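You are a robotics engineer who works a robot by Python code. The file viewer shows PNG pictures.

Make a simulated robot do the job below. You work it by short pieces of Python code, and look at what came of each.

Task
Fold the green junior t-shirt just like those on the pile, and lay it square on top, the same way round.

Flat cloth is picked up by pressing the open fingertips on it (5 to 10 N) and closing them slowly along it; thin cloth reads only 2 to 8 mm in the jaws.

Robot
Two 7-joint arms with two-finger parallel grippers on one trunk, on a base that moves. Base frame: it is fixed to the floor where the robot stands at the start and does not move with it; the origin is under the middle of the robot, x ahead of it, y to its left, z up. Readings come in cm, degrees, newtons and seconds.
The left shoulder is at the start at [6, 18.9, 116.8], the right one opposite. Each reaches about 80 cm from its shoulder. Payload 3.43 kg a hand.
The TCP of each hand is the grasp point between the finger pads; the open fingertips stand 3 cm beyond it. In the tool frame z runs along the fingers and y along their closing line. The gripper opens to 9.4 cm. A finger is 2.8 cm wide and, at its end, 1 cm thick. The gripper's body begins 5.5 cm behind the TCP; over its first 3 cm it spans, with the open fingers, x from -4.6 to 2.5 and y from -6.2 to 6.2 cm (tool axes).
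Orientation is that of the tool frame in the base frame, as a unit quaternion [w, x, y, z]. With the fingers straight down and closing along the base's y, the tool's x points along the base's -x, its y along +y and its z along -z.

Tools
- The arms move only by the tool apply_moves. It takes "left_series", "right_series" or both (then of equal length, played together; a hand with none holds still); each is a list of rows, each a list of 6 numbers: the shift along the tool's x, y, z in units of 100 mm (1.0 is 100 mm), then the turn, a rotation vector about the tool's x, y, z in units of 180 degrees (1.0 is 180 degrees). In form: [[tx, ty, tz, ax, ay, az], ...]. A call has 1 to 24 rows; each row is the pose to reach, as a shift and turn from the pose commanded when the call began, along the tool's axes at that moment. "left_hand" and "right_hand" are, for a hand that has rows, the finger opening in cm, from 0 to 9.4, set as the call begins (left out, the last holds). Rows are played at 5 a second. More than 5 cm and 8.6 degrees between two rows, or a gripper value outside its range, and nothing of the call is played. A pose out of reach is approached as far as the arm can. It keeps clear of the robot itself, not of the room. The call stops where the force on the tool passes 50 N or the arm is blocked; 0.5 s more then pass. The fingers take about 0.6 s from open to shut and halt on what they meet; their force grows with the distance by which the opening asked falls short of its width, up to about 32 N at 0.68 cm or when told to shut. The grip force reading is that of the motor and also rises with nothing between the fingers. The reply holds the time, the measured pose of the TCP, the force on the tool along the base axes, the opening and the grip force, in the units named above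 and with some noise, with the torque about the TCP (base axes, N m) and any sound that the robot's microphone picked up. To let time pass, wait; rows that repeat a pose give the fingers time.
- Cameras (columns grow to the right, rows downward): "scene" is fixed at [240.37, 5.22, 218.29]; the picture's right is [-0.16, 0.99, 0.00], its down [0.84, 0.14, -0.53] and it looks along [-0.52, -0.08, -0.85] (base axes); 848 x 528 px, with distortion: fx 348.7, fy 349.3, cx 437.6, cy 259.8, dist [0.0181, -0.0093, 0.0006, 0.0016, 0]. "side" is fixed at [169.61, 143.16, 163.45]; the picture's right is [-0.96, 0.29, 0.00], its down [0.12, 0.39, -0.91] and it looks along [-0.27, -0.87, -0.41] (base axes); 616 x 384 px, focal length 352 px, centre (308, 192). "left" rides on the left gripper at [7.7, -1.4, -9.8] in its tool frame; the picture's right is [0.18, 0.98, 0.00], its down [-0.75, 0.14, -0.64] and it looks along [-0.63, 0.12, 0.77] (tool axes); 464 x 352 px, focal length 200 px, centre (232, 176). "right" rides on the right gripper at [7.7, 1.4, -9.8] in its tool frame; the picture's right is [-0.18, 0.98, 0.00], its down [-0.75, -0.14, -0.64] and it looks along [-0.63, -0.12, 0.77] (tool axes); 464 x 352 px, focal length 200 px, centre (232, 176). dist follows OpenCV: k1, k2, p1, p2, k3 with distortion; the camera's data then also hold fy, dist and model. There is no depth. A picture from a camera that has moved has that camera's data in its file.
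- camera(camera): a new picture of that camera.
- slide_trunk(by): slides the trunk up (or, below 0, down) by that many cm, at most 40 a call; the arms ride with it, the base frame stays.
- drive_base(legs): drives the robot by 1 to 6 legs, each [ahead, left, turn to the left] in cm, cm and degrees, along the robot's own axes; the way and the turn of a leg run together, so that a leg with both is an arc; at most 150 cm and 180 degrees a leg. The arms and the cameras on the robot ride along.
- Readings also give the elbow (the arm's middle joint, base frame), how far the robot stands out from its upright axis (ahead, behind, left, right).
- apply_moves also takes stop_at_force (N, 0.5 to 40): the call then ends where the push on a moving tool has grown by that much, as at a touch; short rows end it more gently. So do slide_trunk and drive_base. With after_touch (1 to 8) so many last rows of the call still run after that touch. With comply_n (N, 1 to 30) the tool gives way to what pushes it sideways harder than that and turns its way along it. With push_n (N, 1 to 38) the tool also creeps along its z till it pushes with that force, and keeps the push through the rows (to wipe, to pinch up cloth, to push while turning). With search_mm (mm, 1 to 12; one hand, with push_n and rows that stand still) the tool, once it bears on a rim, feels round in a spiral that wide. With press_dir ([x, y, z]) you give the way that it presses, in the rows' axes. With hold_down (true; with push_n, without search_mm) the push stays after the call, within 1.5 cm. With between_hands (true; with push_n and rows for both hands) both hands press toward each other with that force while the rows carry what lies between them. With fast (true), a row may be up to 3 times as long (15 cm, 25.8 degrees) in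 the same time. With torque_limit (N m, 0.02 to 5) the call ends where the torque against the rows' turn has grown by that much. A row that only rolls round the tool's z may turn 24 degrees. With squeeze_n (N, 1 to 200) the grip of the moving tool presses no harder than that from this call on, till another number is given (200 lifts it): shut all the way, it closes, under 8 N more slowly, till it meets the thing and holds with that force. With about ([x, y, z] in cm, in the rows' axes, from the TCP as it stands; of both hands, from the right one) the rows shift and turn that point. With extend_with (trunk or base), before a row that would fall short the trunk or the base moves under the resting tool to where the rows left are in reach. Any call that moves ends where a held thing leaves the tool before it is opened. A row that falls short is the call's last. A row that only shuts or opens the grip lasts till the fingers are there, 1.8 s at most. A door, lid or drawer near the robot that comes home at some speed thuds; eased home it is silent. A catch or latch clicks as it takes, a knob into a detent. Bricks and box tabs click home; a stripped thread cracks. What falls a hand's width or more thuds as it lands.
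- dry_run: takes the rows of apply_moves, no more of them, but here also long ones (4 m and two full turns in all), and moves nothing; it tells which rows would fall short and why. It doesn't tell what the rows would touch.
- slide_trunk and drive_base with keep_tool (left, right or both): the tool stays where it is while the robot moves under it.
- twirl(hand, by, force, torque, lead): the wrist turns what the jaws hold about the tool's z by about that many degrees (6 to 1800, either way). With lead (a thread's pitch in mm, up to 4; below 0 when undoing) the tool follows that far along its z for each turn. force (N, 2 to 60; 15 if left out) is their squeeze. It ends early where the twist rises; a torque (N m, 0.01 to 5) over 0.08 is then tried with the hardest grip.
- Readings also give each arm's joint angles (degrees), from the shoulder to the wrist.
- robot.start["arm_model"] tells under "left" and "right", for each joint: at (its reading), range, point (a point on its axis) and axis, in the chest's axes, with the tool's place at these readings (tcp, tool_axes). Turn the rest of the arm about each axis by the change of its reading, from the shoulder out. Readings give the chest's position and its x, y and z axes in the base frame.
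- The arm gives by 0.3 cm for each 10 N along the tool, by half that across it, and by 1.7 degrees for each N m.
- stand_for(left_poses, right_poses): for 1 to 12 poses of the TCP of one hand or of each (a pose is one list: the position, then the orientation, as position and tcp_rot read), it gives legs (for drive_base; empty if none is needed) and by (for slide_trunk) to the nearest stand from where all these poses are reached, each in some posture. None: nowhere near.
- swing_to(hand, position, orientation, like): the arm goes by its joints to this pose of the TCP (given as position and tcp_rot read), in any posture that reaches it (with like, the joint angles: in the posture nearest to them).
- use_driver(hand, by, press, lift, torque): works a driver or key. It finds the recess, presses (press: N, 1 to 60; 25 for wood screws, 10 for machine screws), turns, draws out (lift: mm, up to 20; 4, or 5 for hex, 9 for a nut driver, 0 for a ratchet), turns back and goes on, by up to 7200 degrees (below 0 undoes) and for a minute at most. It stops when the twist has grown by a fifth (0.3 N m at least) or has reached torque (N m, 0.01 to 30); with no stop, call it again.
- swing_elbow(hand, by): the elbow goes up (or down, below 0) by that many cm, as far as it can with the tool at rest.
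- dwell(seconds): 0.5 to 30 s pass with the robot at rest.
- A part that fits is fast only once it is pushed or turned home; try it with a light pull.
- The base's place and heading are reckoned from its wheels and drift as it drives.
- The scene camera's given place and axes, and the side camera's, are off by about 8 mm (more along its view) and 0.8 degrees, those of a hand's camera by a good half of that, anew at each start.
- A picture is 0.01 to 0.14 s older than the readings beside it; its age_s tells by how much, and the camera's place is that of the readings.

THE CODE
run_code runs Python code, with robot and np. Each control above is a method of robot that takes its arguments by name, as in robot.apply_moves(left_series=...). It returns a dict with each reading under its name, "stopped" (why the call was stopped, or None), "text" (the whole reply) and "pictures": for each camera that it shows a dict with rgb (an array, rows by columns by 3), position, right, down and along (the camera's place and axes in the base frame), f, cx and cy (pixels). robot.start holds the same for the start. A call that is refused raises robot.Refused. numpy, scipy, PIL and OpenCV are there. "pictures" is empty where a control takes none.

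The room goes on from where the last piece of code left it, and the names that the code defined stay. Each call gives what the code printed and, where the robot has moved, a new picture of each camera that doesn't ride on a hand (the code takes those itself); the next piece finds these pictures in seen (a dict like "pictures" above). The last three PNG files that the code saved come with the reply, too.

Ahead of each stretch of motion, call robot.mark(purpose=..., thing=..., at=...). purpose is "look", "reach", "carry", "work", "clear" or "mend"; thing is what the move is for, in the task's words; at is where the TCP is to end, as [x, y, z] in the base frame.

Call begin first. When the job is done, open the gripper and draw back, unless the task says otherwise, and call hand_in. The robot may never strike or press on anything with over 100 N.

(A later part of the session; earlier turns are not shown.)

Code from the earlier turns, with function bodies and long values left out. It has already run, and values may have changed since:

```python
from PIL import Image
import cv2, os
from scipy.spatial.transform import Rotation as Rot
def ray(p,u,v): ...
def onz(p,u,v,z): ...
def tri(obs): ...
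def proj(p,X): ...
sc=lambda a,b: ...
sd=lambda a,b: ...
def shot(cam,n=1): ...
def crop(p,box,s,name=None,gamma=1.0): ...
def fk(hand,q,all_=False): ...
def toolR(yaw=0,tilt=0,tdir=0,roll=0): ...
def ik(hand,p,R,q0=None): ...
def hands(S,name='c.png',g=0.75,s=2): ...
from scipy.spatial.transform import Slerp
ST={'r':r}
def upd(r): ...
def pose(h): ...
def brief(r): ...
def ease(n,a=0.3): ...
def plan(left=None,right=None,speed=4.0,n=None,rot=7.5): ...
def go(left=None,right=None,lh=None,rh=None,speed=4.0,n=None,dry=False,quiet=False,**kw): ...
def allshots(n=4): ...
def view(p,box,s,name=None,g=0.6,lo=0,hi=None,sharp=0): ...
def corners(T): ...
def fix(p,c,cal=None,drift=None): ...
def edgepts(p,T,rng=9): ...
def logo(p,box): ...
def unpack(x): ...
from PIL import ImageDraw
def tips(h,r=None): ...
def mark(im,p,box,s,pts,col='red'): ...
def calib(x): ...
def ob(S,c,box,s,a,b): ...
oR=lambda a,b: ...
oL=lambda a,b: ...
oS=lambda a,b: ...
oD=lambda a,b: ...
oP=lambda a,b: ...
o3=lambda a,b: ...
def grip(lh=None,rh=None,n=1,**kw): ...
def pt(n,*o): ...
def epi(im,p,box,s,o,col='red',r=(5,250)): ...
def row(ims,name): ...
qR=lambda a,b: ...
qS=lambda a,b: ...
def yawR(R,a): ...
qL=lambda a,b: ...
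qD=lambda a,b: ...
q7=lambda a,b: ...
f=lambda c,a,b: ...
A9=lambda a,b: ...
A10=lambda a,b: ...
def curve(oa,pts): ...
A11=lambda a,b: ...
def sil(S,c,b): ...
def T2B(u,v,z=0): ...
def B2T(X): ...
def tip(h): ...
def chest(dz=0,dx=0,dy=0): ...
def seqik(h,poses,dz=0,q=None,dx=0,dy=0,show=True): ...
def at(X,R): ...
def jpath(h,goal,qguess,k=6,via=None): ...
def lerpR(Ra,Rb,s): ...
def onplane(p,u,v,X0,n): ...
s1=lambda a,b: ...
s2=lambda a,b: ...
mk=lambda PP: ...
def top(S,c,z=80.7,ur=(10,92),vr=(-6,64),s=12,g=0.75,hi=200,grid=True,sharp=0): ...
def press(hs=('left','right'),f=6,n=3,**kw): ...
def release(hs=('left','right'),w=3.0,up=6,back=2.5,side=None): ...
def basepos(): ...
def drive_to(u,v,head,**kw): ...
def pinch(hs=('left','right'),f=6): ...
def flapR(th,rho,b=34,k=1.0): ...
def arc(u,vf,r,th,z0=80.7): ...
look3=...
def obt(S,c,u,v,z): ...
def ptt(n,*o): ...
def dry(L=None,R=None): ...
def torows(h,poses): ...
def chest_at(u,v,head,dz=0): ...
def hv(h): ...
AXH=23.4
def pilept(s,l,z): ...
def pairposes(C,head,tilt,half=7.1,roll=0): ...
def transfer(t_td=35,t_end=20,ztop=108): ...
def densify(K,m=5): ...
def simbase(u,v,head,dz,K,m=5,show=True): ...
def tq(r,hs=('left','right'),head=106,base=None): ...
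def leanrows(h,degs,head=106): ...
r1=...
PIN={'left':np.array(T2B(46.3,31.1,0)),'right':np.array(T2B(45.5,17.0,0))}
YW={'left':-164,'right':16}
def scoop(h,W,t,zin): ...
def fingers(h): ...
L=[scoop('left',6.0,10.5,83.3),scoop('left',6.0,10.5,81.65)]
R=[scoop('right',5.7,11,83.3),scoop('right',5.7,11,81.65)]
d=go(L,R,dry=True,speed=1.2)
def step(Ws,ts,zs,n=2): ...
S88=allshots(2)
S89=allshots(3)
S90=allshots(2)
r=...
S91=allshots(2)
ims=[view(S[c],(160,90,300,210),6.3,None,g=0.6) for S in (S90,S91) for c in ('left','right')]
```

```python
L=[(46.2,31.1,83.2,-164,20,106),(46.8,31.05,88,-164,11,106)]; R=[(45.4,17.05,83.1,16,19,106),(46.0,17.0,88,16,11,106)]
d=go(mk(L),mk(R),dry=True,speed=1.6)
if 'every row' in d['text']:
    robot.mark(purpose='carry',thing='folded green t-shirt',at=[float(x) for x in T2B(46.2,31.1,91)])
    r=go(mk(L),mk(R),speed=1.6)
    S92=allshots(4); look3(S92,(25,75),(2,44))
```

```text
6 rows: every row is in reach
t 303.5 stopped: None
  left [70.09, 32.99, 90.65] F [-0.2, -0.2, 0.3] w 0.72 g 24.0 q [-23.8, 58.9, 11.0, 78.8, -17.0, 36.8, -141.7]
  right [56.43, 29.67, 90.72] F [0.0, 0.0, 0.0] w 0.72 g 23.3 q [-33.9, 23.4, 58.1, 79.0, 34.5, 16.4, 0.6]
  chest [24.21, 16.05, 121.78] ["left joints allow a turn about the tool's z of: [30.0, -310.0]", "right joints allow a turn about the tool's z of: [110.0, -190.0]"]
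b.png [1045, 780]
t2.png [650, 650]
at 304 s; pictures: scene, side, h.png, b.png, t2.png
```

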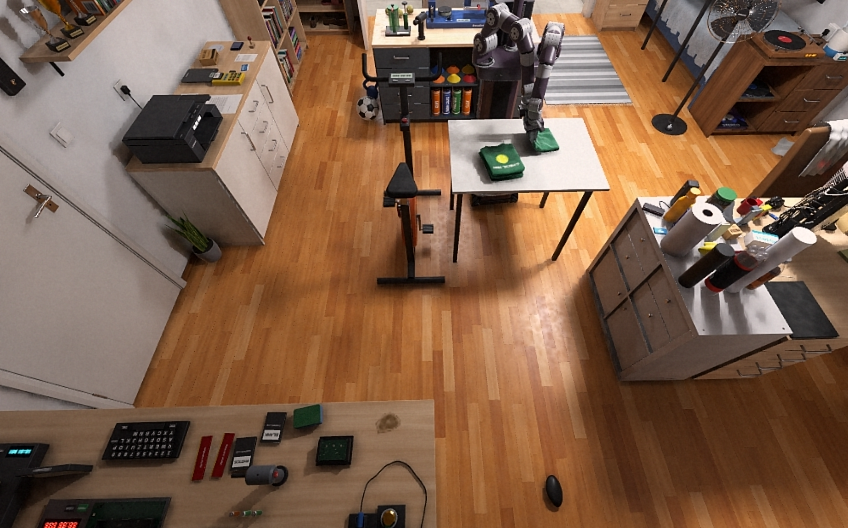

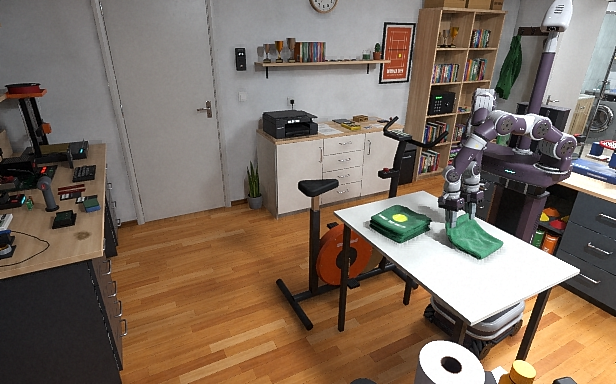

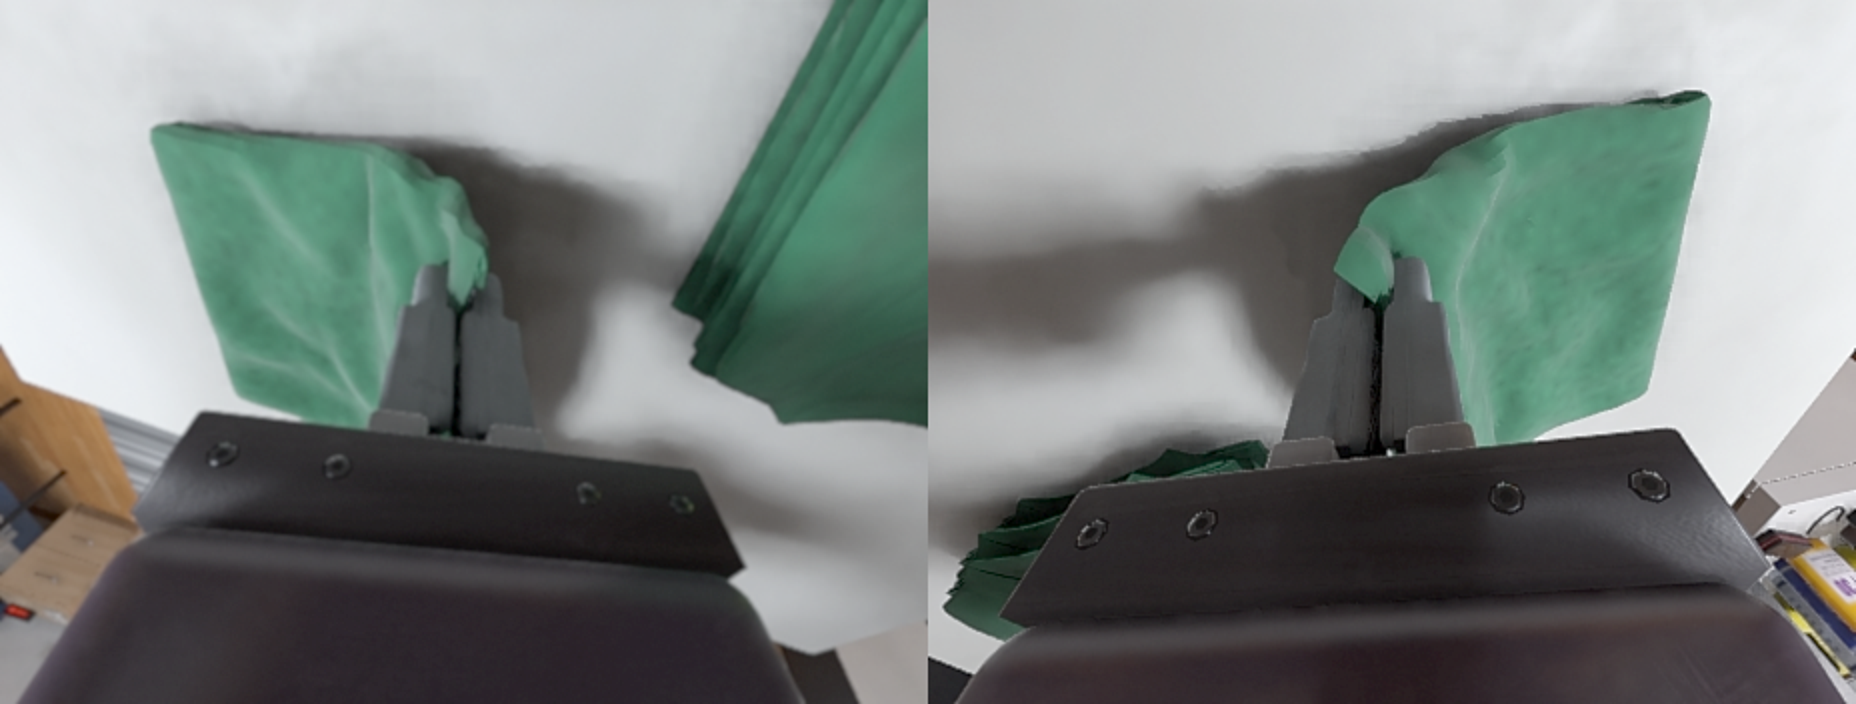

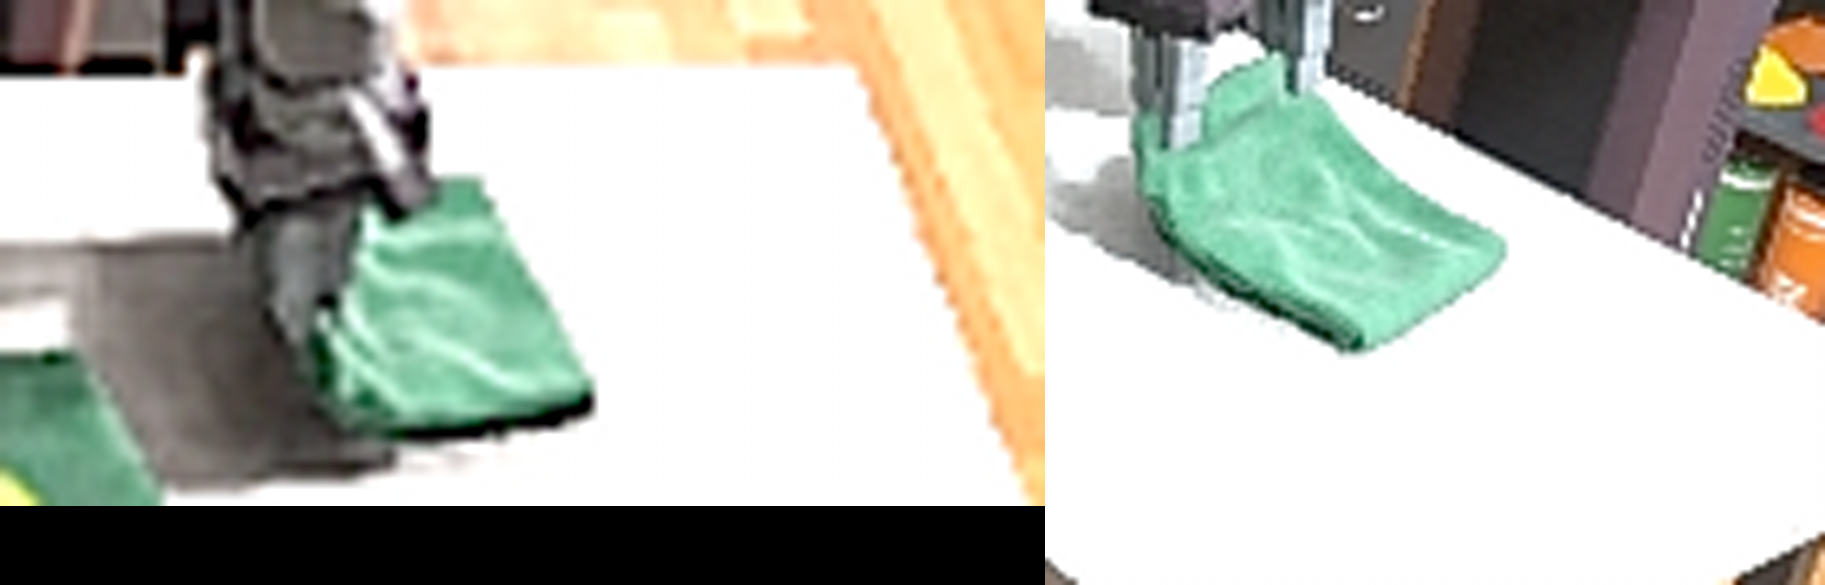

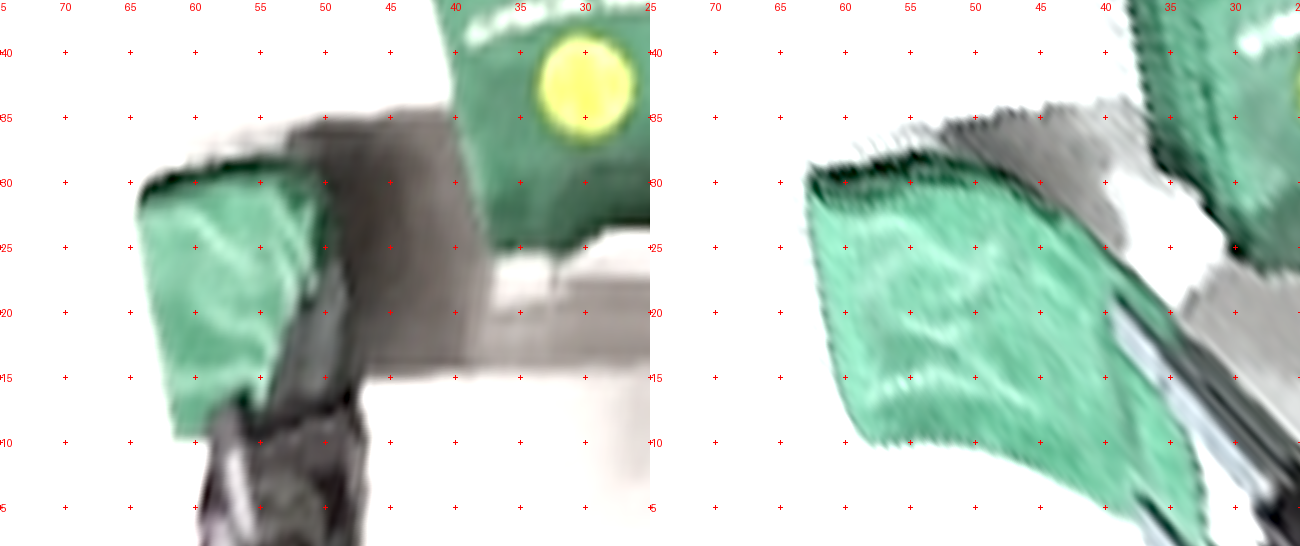

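```python
tl,tr=tip('left'),tip('right'); Cn=(tl+tr)/2; half=np.linalg.norm((tl-tr)[:2])/2; hd=np.degrees(np.arctan2((tl-tr)[1],(tl-tr)[0]))-90
print(B2T(Cn),Cn[2],half,hd)
def pp(C,head,tilt,half=7.05,dh=0):
    n=hv(head+90+dh)
    return (at(C+half*n,toolR(head-90,tilt,head)), at(C-half*n,toolR(head+90,tilt,head)))
K=[(np.array(T2B(48,23.9,96)),-74,-3),(np.array(T2B(48.5,25,103.5)),-68,3),(np.array(T2B(46,29,106.5)),-50,8),(np.array(T2B(41.5,36,107)),-25,13),(np.array(T2B(35.5,44.5,107)),3,22),(pilept(19.5,0,106.8),AXH,30)]
PP=[pp(*k,dh=(2.5 if i<2 else 2)) for i,k in enumerate(K)]
L=[p[0] for p in PP]; R=[p[1] for p in PP]
seqik('left',L); seqik('right',R)
d=go(L,R,dry=True,speed=3)
```

```text
[46.46407693 23.93333436] 87.73921570570616 7.0466582154500585 -76.35331451798446
left [69.5 35.5 99. ] err 0.0 [ -17.   45.   10.   89.   -5.   37. -159.]
left [ 70.1  37.1 106.5] err 0.0 [ -13.   37.    7.   90.    4.   45. -164.]
left [ 73.1  37.3 109.5] err 0.0 [ -11.   38.    4.   86.    9.   48. -150.]
left [ 78.   35.9 109.9] err 0.0 [ -13.   43.    2.   79.    9.   45. -123.]
left [ 83.5  31.7 109.8] err 0.0 [-21.  49.   1.  71.  -5.  37. -79.]
left [ 87.1  26.1 109.4] err 0.0 [-30.  58.  -0.  58. -27.  43. -36.]
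right [56.2 31.  99. ] err 0.0 [-39.  15.  50.  83.   4.  30.  35.]
right [ 57.3  31.3 106.5] err 0.0 [-41.  12.  43.  81.  -4.  46.  37.]
right [ 62.7  27.9 109.5] err 0.0 [-34.  11.  39.  81. -10.  51.  17.]
right [ 72.5  22.9 109.9] err 0.0 [-22.  15.  37.  77. -16.  46. -17.]
right [ 84.8  17.6 109.8] err 0.0 [ -7.  24.  33.  69. -13.  34. -60.]
right [ 93.1  13.3 109.4] err 0.0 [   4.   34.   33.   55.   12.   30. -111.]
23 rows: every row is in reach
at 304 s; pictures: scene, side
```

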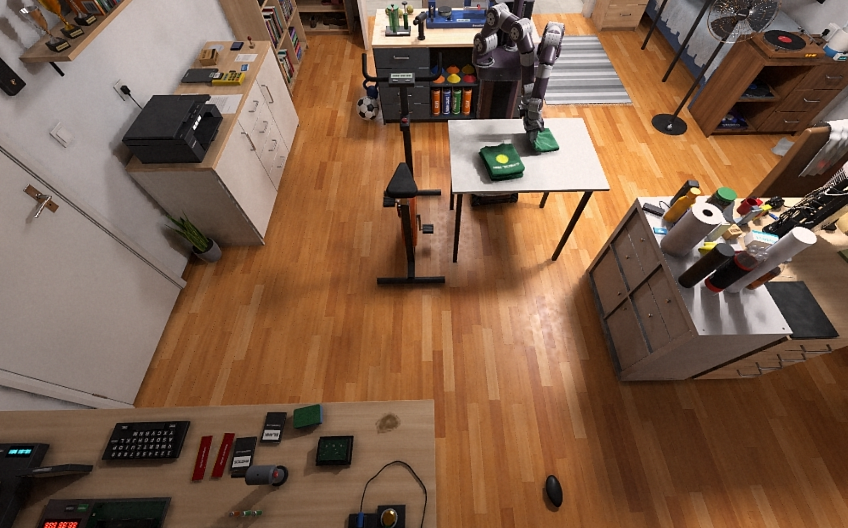

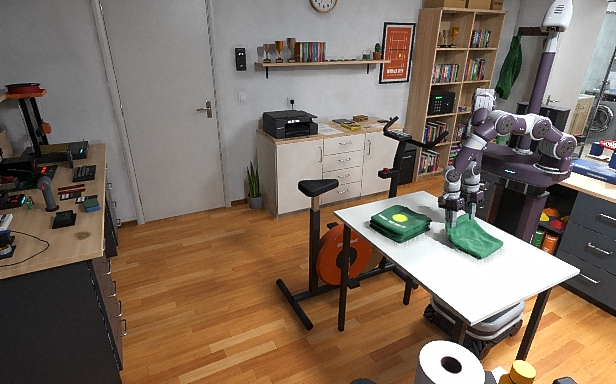

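```python
PP=[pp(*k,dh=dh) for k,dh in zip(K,(-2.4,-2.4,-2,-1.5,-0.7,0))]
L=[p[0] for p in PP]; R=[p[1] for p in PP]
d=go(L,R,dry=True,speed=3)
def lookp(S):
    hands(S,'h.png',0.65)
    i1=view(S['scene'],(465,100,545,190),10,None,g=0.7,hi=200,sharp=0.8); i2=view(S['side'],(352,150,462,255),8.5,None,g=0.7,hi=200); row([i1,i2],'b.png')
if 'every row' in d['text']:
    robot.mark(purpose='carry',thing='folded green t-shirt, onto the pile',at=[float(x) for x in L[-1][0]])
    r=go(L,R,speed=3)
    S93=allshots(4); lookp(S93)
```

```text
23 rows: every row is in reach
t 309.0 stopped: None
  left [87.53, 26.15, 109.37] F [0.3, -1.7, -0.1] w 0.72 g 23.8 q [-30.0, 58.3, -0.2, 56.7, -26.0, 43.4, -36.8]
  right [93.0, 13.18, 109.35] F [-0.7, 1.5, 0.4] w 0.69 g 28.3 q [4.4, 38.0, 20.1, 66.4, 13.4, 26.5, -112.4]
  chest [24.31, 15.99, 121.79] ["left joints allow a turn about the tool's z of: [130.0, -210.0]", "right joints allow a turn about the tool's z of: [280.0, -60.0]"]
b.png [800, 935]
at 310 s; pictures: scene, side, h.png, b.png
```

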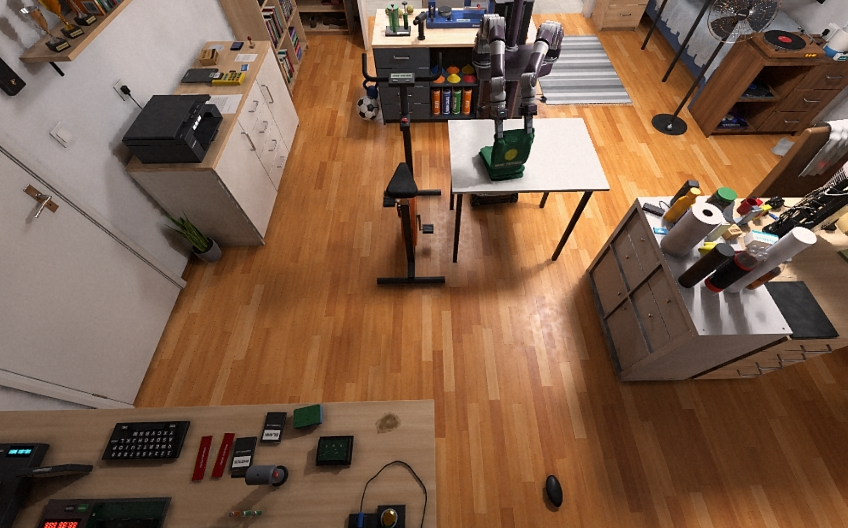

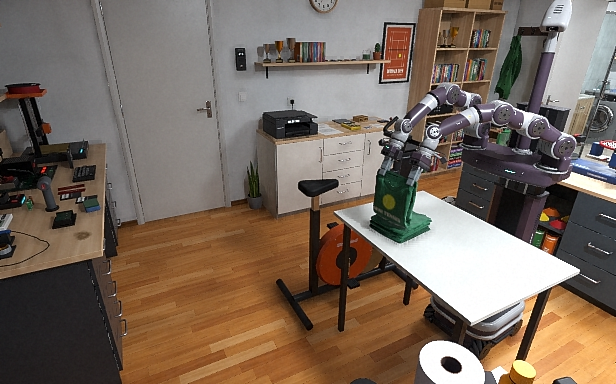

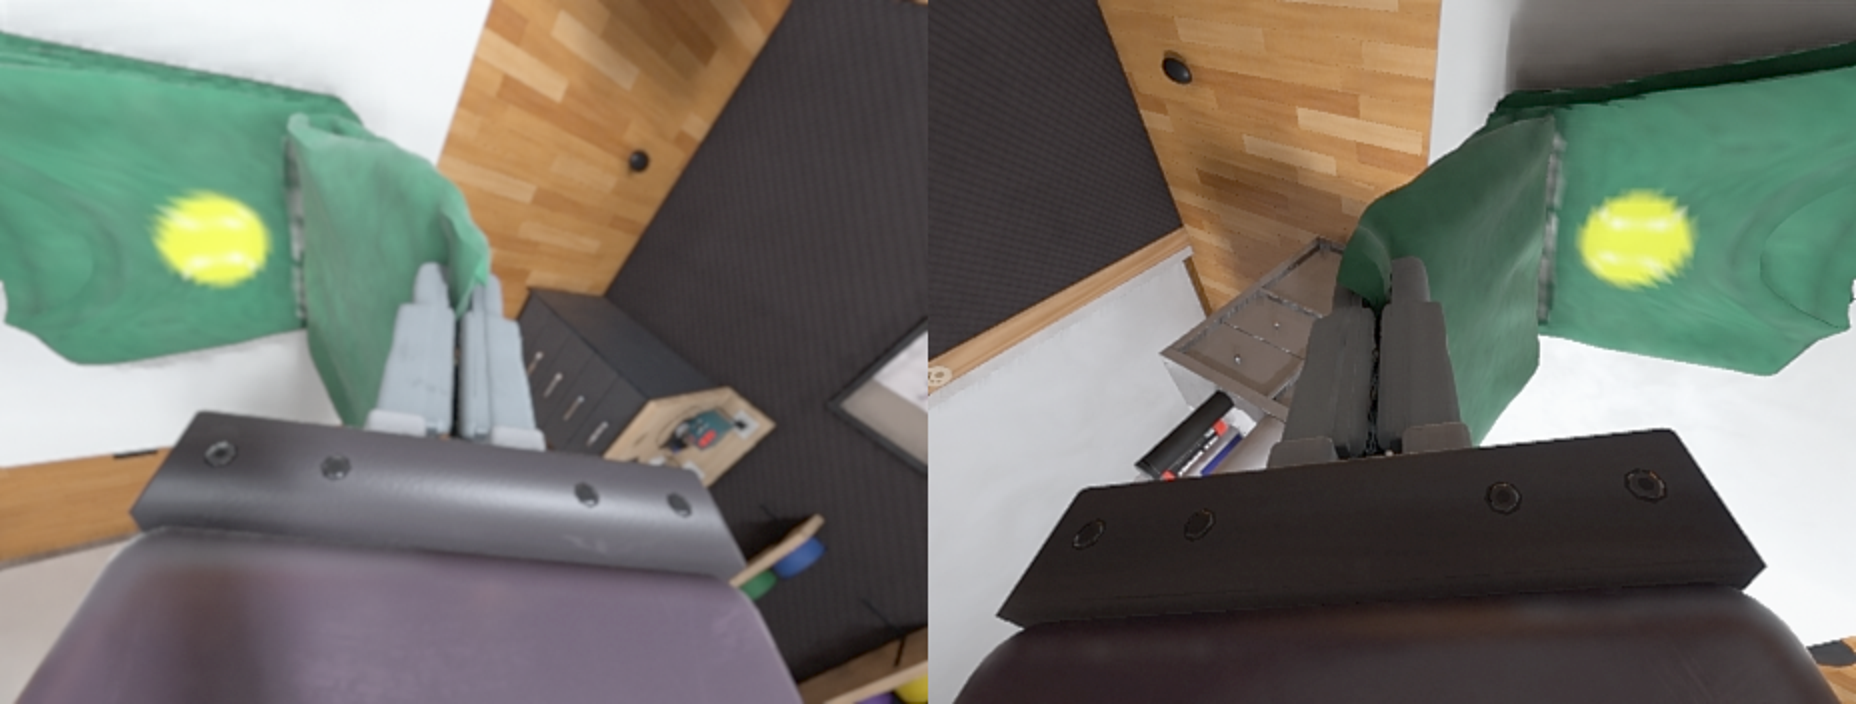

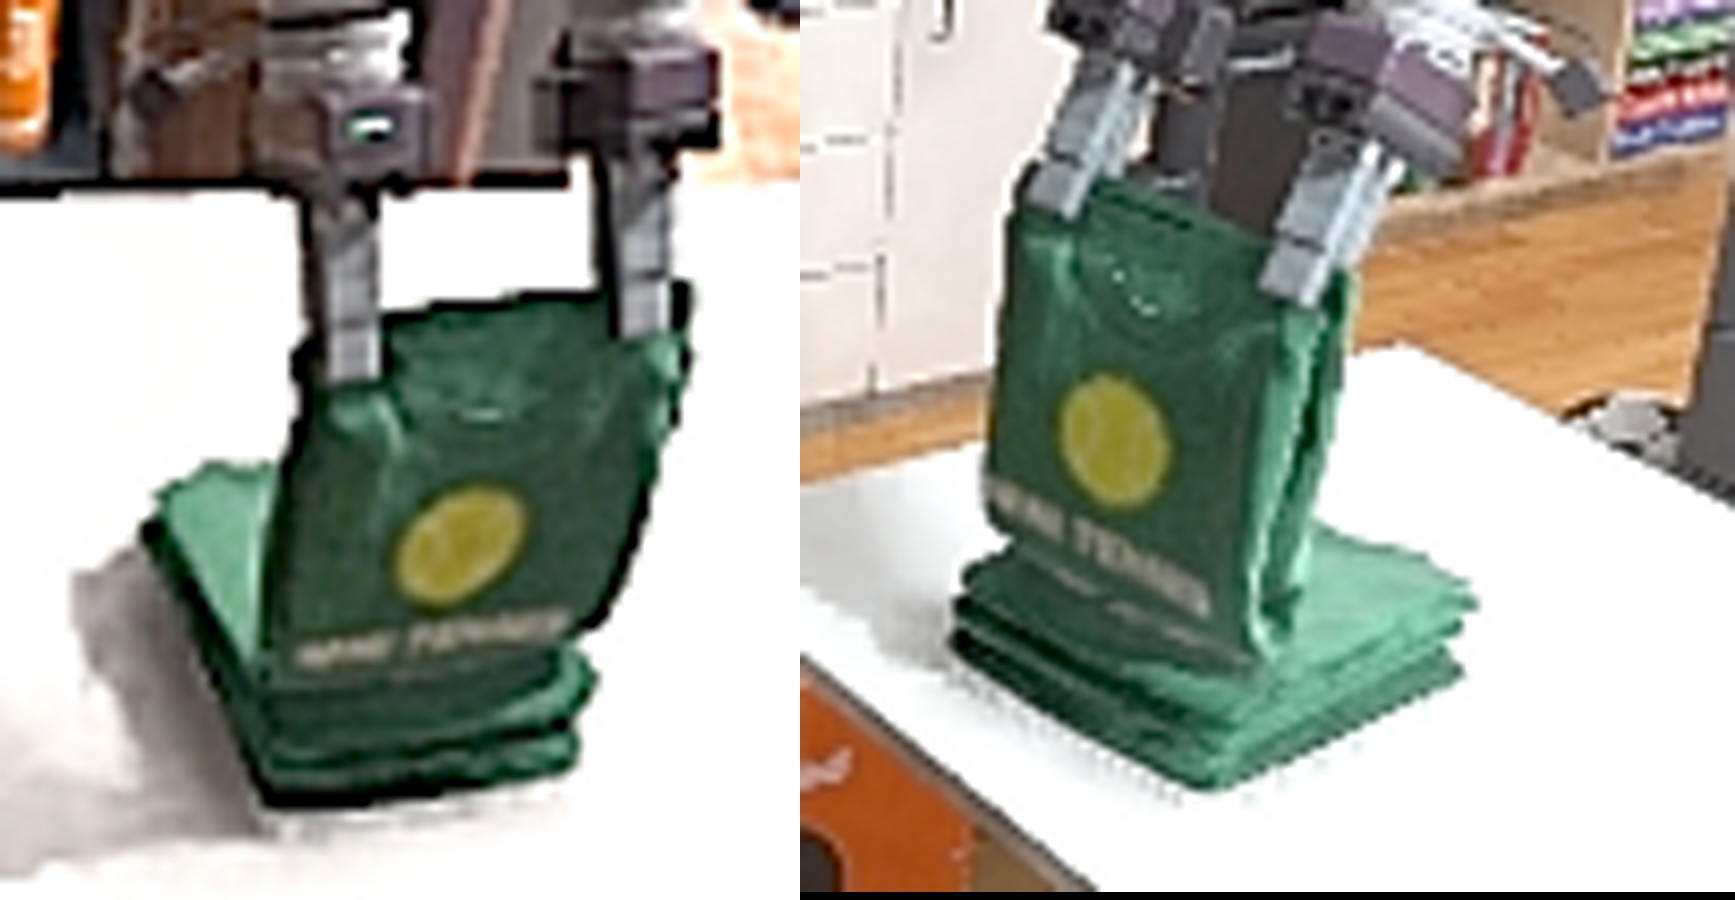

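```python
def ptop(S,c,z=86,sr=(-6,32),lr=(-15,15),k=24,g=0.7,hi=220,sharp=0):
    p=fix(S[c],c); Lg,Sg=np.meshgrid(np.arange(lr[1],lr[0],-1/k),np.arange(sr[1],sr[0],-1/k))
    X=pilept(0,0,z)+Sg[...,None]*hv(AXH)+Lg[...,None]*hv(AXH+90)
    uv=proj(p,X).astype(np.float32)-0.5; uv[(X-p['position'])@p['along']<1]=-10
    src=p['rgb'].astype(np.float32)
    if sharp: src=src+sharp*(src-cv2.GaussianBlur(src,(0,0),1.2))
    im=cv2.remap(src,uv[...,0],uv[...,1],cv2.INTER_CUBIC); im=Image.fromarray((255*np.clip(im/hi,0,1)**g).astype(np.uint8)); d=ImageDraw.Draw(im)
    xy=lambda s,l:((lr[1]-l)*k,(sr[1]-s)*k)
    for l in range(-15,16,5):
        d.text((xy(0,l)[0]-5,1),str(l),fill='red')
        for s in range(-5,36,5):
            x,y=xy(s,l); d.line([x-2,y,x+2,y],fill='red'); d.line([x,y-2,x,y+2],fill='red')
    for s in range(-5,36,5): d.text((1,xy(s,0)[1]-5),str(s),fill='red')
    for s,l in [(-0.2,-5.4),(-0.1,5),(2.3,-9.5),(2.2,9.7),(23,-9.3),(23,9.1),(12.8,-0.2)]:
        x,y=xy(s,l); d.ellipse([x-3,y-3,x+3,y+3],outline='blue')
    return im
def P(X): d=np.array(X)-pilept(0,0,0); return np.array([d@hv(AXH),d@hv(AXH+90),X[2]]).round(2)
row([ptop(S93,'left',85.8,lr=(-17,17)),ptop(S93,'right',85.8,lr=(-17,17))],'t.png')
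a=view(S93['left'],(110,30,250,230),5,None,g=0.65); b=view(S93['right'],(200,30,340,230),5,None,g=0.55); row([a,b],'z.png')
print(P(tip('left')),P(tip('right')))
for c in ('left','right'): print(c,P(S93[c]['position']))
```

```text
t.png [816, 816]
z.png [700, 700]
[ 19.68   6.93 106.77] [ 19.55  -7.13 106.75]
left [ 12.08  14.62 117.07]
right [ 11.76 -14.78 117.07]
at 310 s; pictures: t.png, z.png
```

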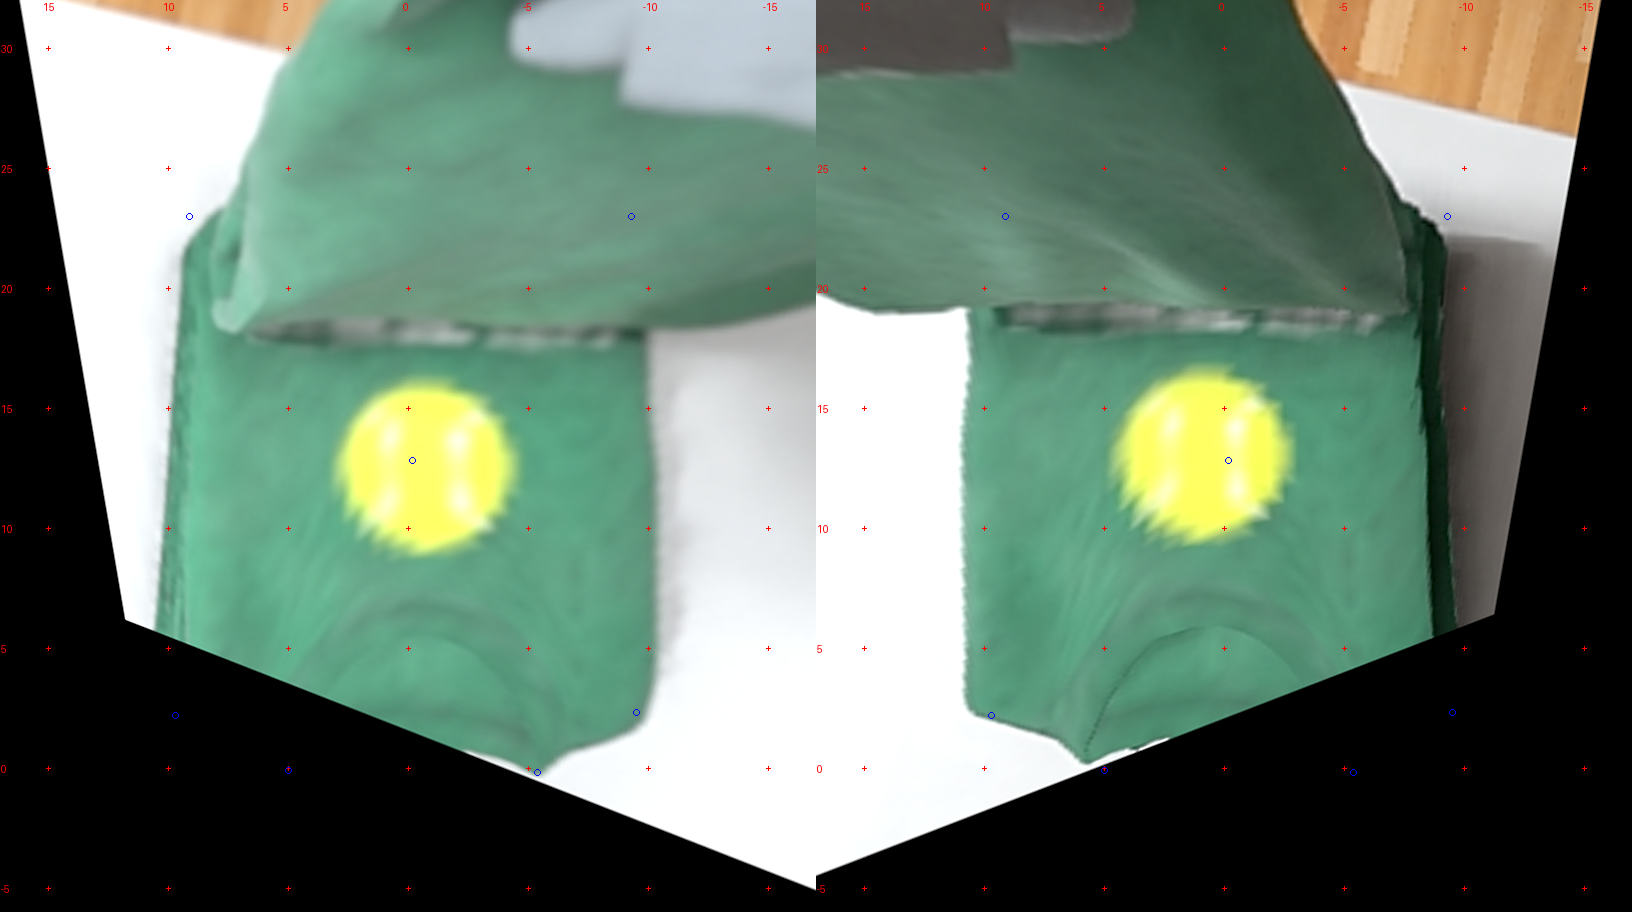

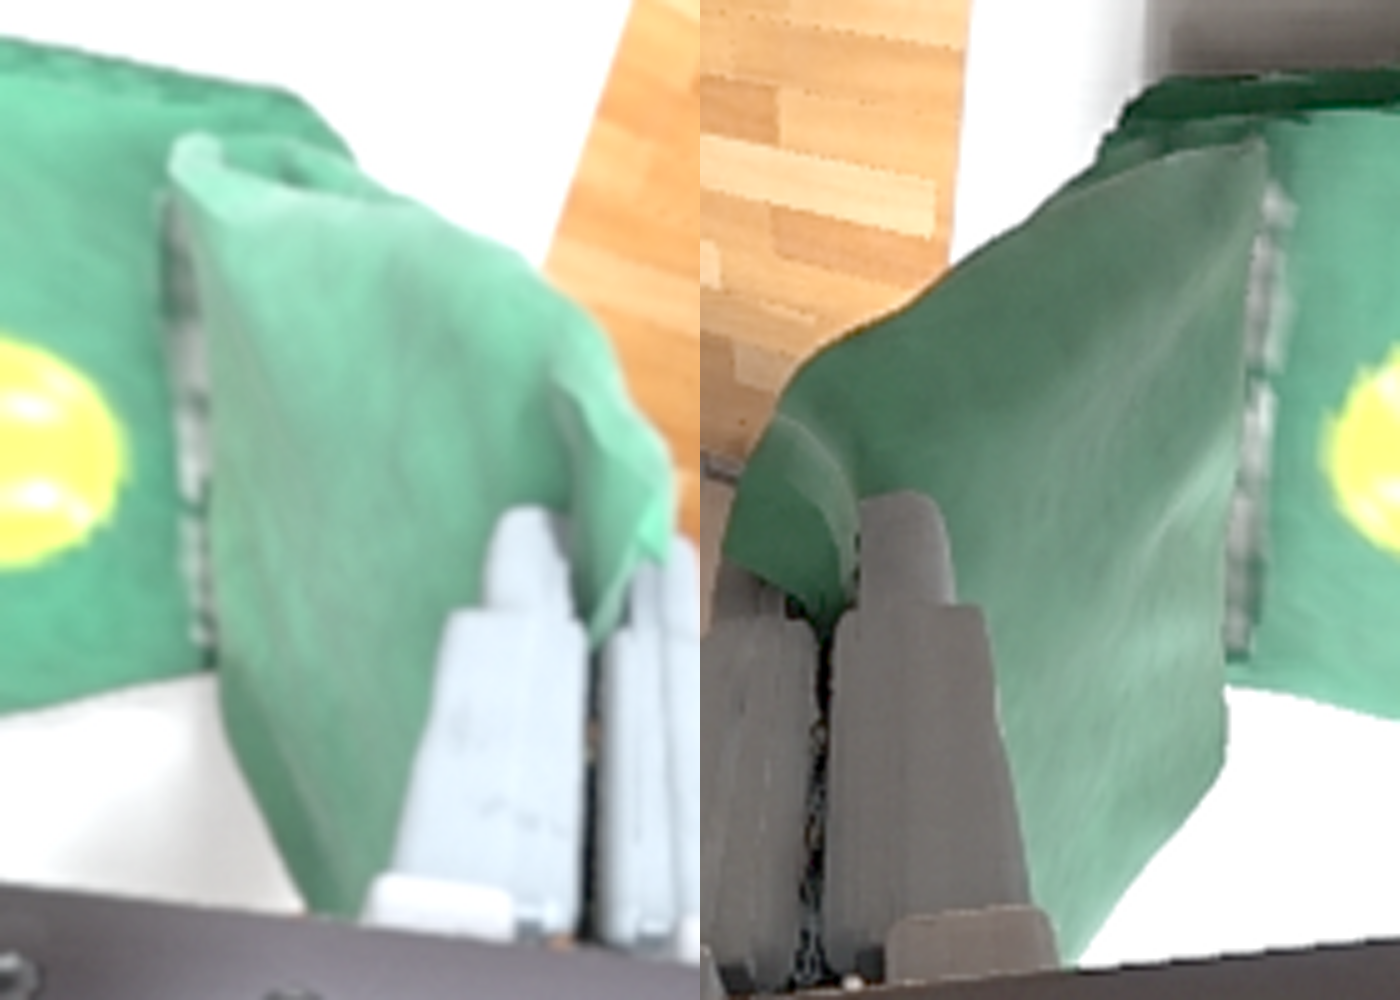

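```python
def front(S,c,s0,lr=(-16,16),zr=(78,112),k=24,g=0.7,hi=200,sharp=0.6):
    p=fix(S[c],c); Lg,Zg=np.meshgrid(np.arange(lr[1],lr[0],-1/k),np.arange(zr[1],zr[0],-1/k))
    X=pilept(s0,0,0)+Lg[...,None]*hv(AXH+90)+Zg[...,None]*np.array([0,0,1.])
    uv=proj(p,X).astype(np.float32)-0.5; src=p['rgb'].astype(np.float32); src=src+sharp*(src-cv2.GaussianBlur(src,(0,0),1.2))
    im=Image.fromarray((255*np.clip(cv2.remap(src,uv[...,0],uv[...,1],cv2.INTER_CUBIC)/hi,0,1)**g).astype(np.uint8)); d=ImageDraw.Draw(im)
    for l in range(-15,16,5):
        d.text(((lr[1]-l)*k-5,1),str(l),fill='red')
        for z in range(80,112,5):
            x,y=(lr[1]-l)*k,(zr[1]-z)*k; d.line([x-2,y,x+2,y],fill='red'); d.line([x,y-2,x,y+2],fill='red')
    for z in range(80,112,5): d.text((1,(zr[1]-z)*k-5),str(z),fill='red')
    for h in ('left','right'):
        q=P(tip(h)); x,y=(lr[1]-q[1])*k,(zr[1]-q[2])*k; d.ellipse([x-4,y-4,x+4,y+4],outline='yellow')
    return im
row([front(S93,'scene',20.5),front(S93,'side',20.5)],'f.png')
o=[(fix(S93[c],c),*logo(S93[c],b)) for c,b in (('scene',(502,146,520,162)),('side',(380,192,398,212)))]
X,e=tri(o); print('hanging logo',P(X),e)
o=[(fix(S92[c],c),*logo(S92[c],b)) for c,b in (('scene',(492,151,512,166)),('side',(388,211,412,224)))]
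X,e=tri(o); print('pile logo',P(X),e)
```

```text
f.png [768, 768]
hanging logo [22.02 -0.89 96.8 ] [0.03, 0.03]
pile logo [12.93 -0.17 86.  ] [0.03, 0.03]
at 310 s; pictures: f.png
```

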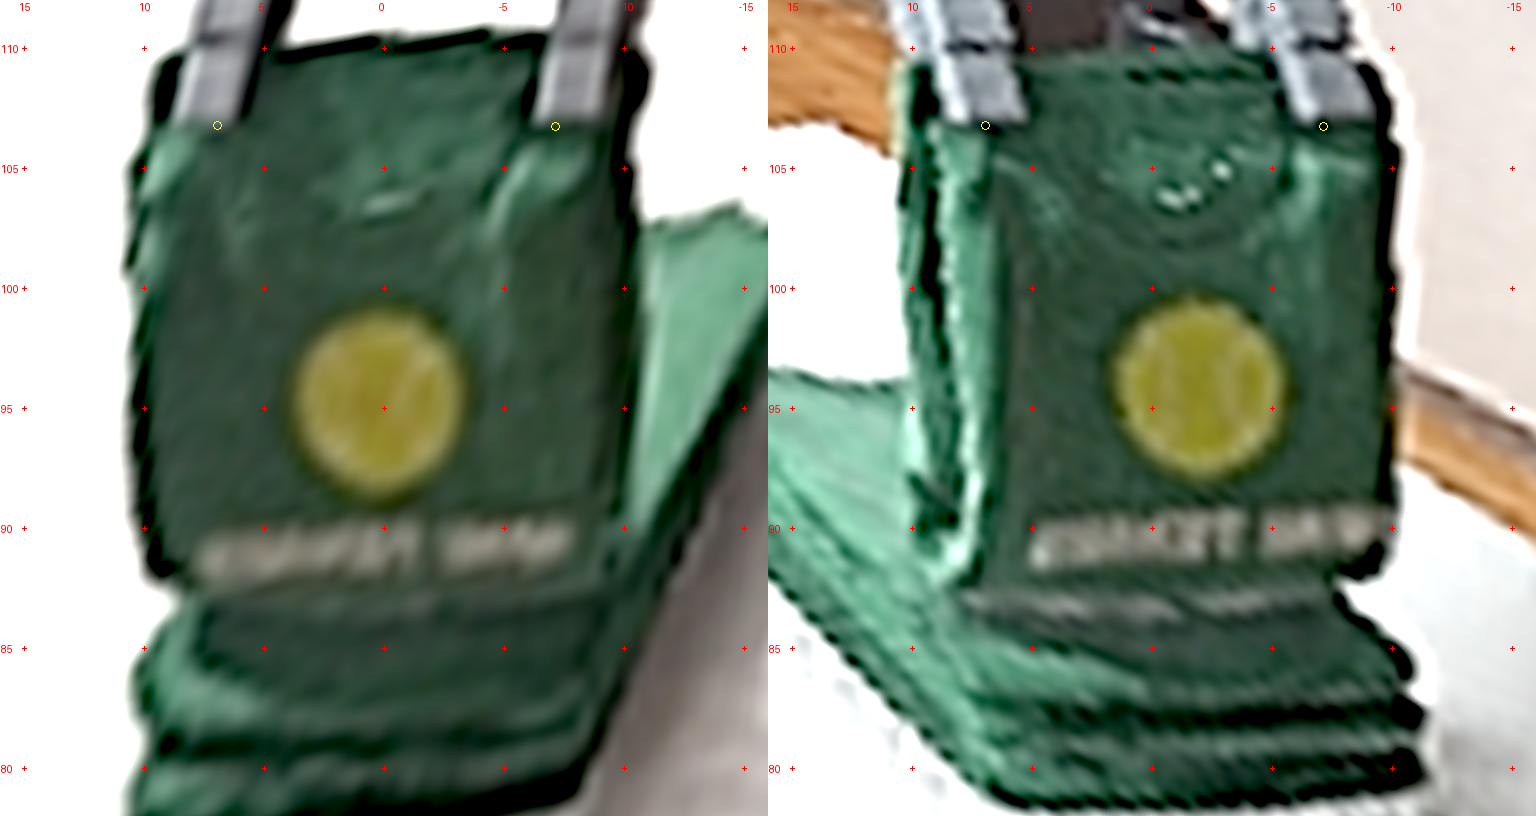

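```python
KK=[(22.5,106.2,33),(24.5,104.6,36),(23.6,103.9,35),(19.5,103.3,31),(14,101.2,28),(9,96.8,25),(5.8,92,22)]
PP=[pp(pilept(s,0.2,z),AXH,t,half=6.9,dh=1.0) for s,z,t in KK]
L=[p[0] for p in PP]; R=[p[1] for p in PP]
PE=[pp(pilept(s,0.2,z),AXH,t,half=6.9,dh=1.0) for s,z,t in [(3.8,87.5,20),(-1,87.3,18)]]
seqik('left',L+[p[0] for p in PE]); seqik('right',R+[p[1] for p in PE])
d0=dry(L+[p[0] for p in PE],R+[p[1] for p in PE])
d=go(L,R,dry=True,speed=2.2)
if 'every row' in d['text'] and 'every row' in d0['text']:
    robot.mark(purpose='carry',thing='folded green t-shirt, onto the pile',at=[float(x) for x in L[-1][0]])
    r=go(L,R,speed=2.2)
    S94=allshots(4); lookp(S94)
    row([ptop(S94,'left',87,lr=(-17,17)),ptop(S94,'right',87,lr=(-17,17))],'t.png')
```

```text
left [ 89.8  27.3 108.7] err 0.0 [-29.  63.  -2.  51. -28.  43. -37.]
left [ 91.5  28.  107. ] err 0.0 [-28.  68.  -2.  47. -32.  41. -35.]
left [ 90.7  27.7 106.4] err 0.0 [-29.  66.  -1.  49. -32.  40. -33.]
left [ 87.1  26.1 105.9] err 0.0 [-30.  59.   3.  59. -31.  38. -31.]
left [ 82.2  24.  103.8] err 0.0 [-33.  51.   9.  70. -34.  33. -22.]
left [77.8 22.1 99.5] err 0.0 [-36.  49.  15.  76. -39.  28. -13.]
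left [75.  20.9 94.8] err 0.0 [-38.  51.  18.  76. -41.  24.  -8.]
left [73.2 20.1 90.3] err 0.0 [-39.  55.  21.  74. -44.  21.  -3.]
left [68.9 18.3 90.2] err 0.0 [-43.  49.  26.  79. -46.  19.   4.]
right [ 95.5  14.7 108.7] err 0.0 [   3.   44.   18.   61.   14.   26. -112.]
right [ 97.2  15.5 107. ] err 0.0 [   3.   48.   18.   57.   17.   22. -114.]
right [ 96.5  15.1 106.4] err 0.0 [   3.   47.   19.   58.   17.   21. -115.]
right [ 92.8  13.6 105.9] err 0.0 [   4.   40.   23.   66.   17.   21. -116.]
right [ 87.9  11.5 103.8] err 0.0 [   5.   32.   30.   76.   22.   16. -122.]
right [83.5  9.5 99.5] err 0.0 [   6.   25.   43.   77.   31.   11. -133.]
right [80.7  8.3 94.8] err 0.0 [   7.   25.   54.   72.   36.    9. -139.]
right [78.9  7.6 90.3] err 0.0 [   7.   27.   63.   65.   40.    8. -144.]
right [74.6  5.7 90.2] err 0.0 [   9.   16.   75.   66.   43.    7. -149.]
every row is in reach
15 rows: every row is in reach
t 314.1 stopped: None
  left [74.9, 20.91, 94.76] F [-0.4, -0.3, 0.5] w 0.72 g 23.6 q [-38.5, 50.6, 19.0, 75.7, -41.2, 24.8, -7.4]
  right [80.61, 8.37, 94.8] F [0.1, 0.2, 0.7] w 0.69 g 27.7 q [6.8, 25.3, 52.4, 74.0, 37.3, 8.4, -140.6]
  chest [24.24, 15.95, 121.77] ["left joints allow a turn about the tool's z of: [170.0, -190.0]", "right joints allow a turn about the tool's z of: [360.0, -50.0]"]
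b.png [800, 935]
t.png [816, 816]
at 316 s; pictures: scene, side, h.png, b.png, t.png
```

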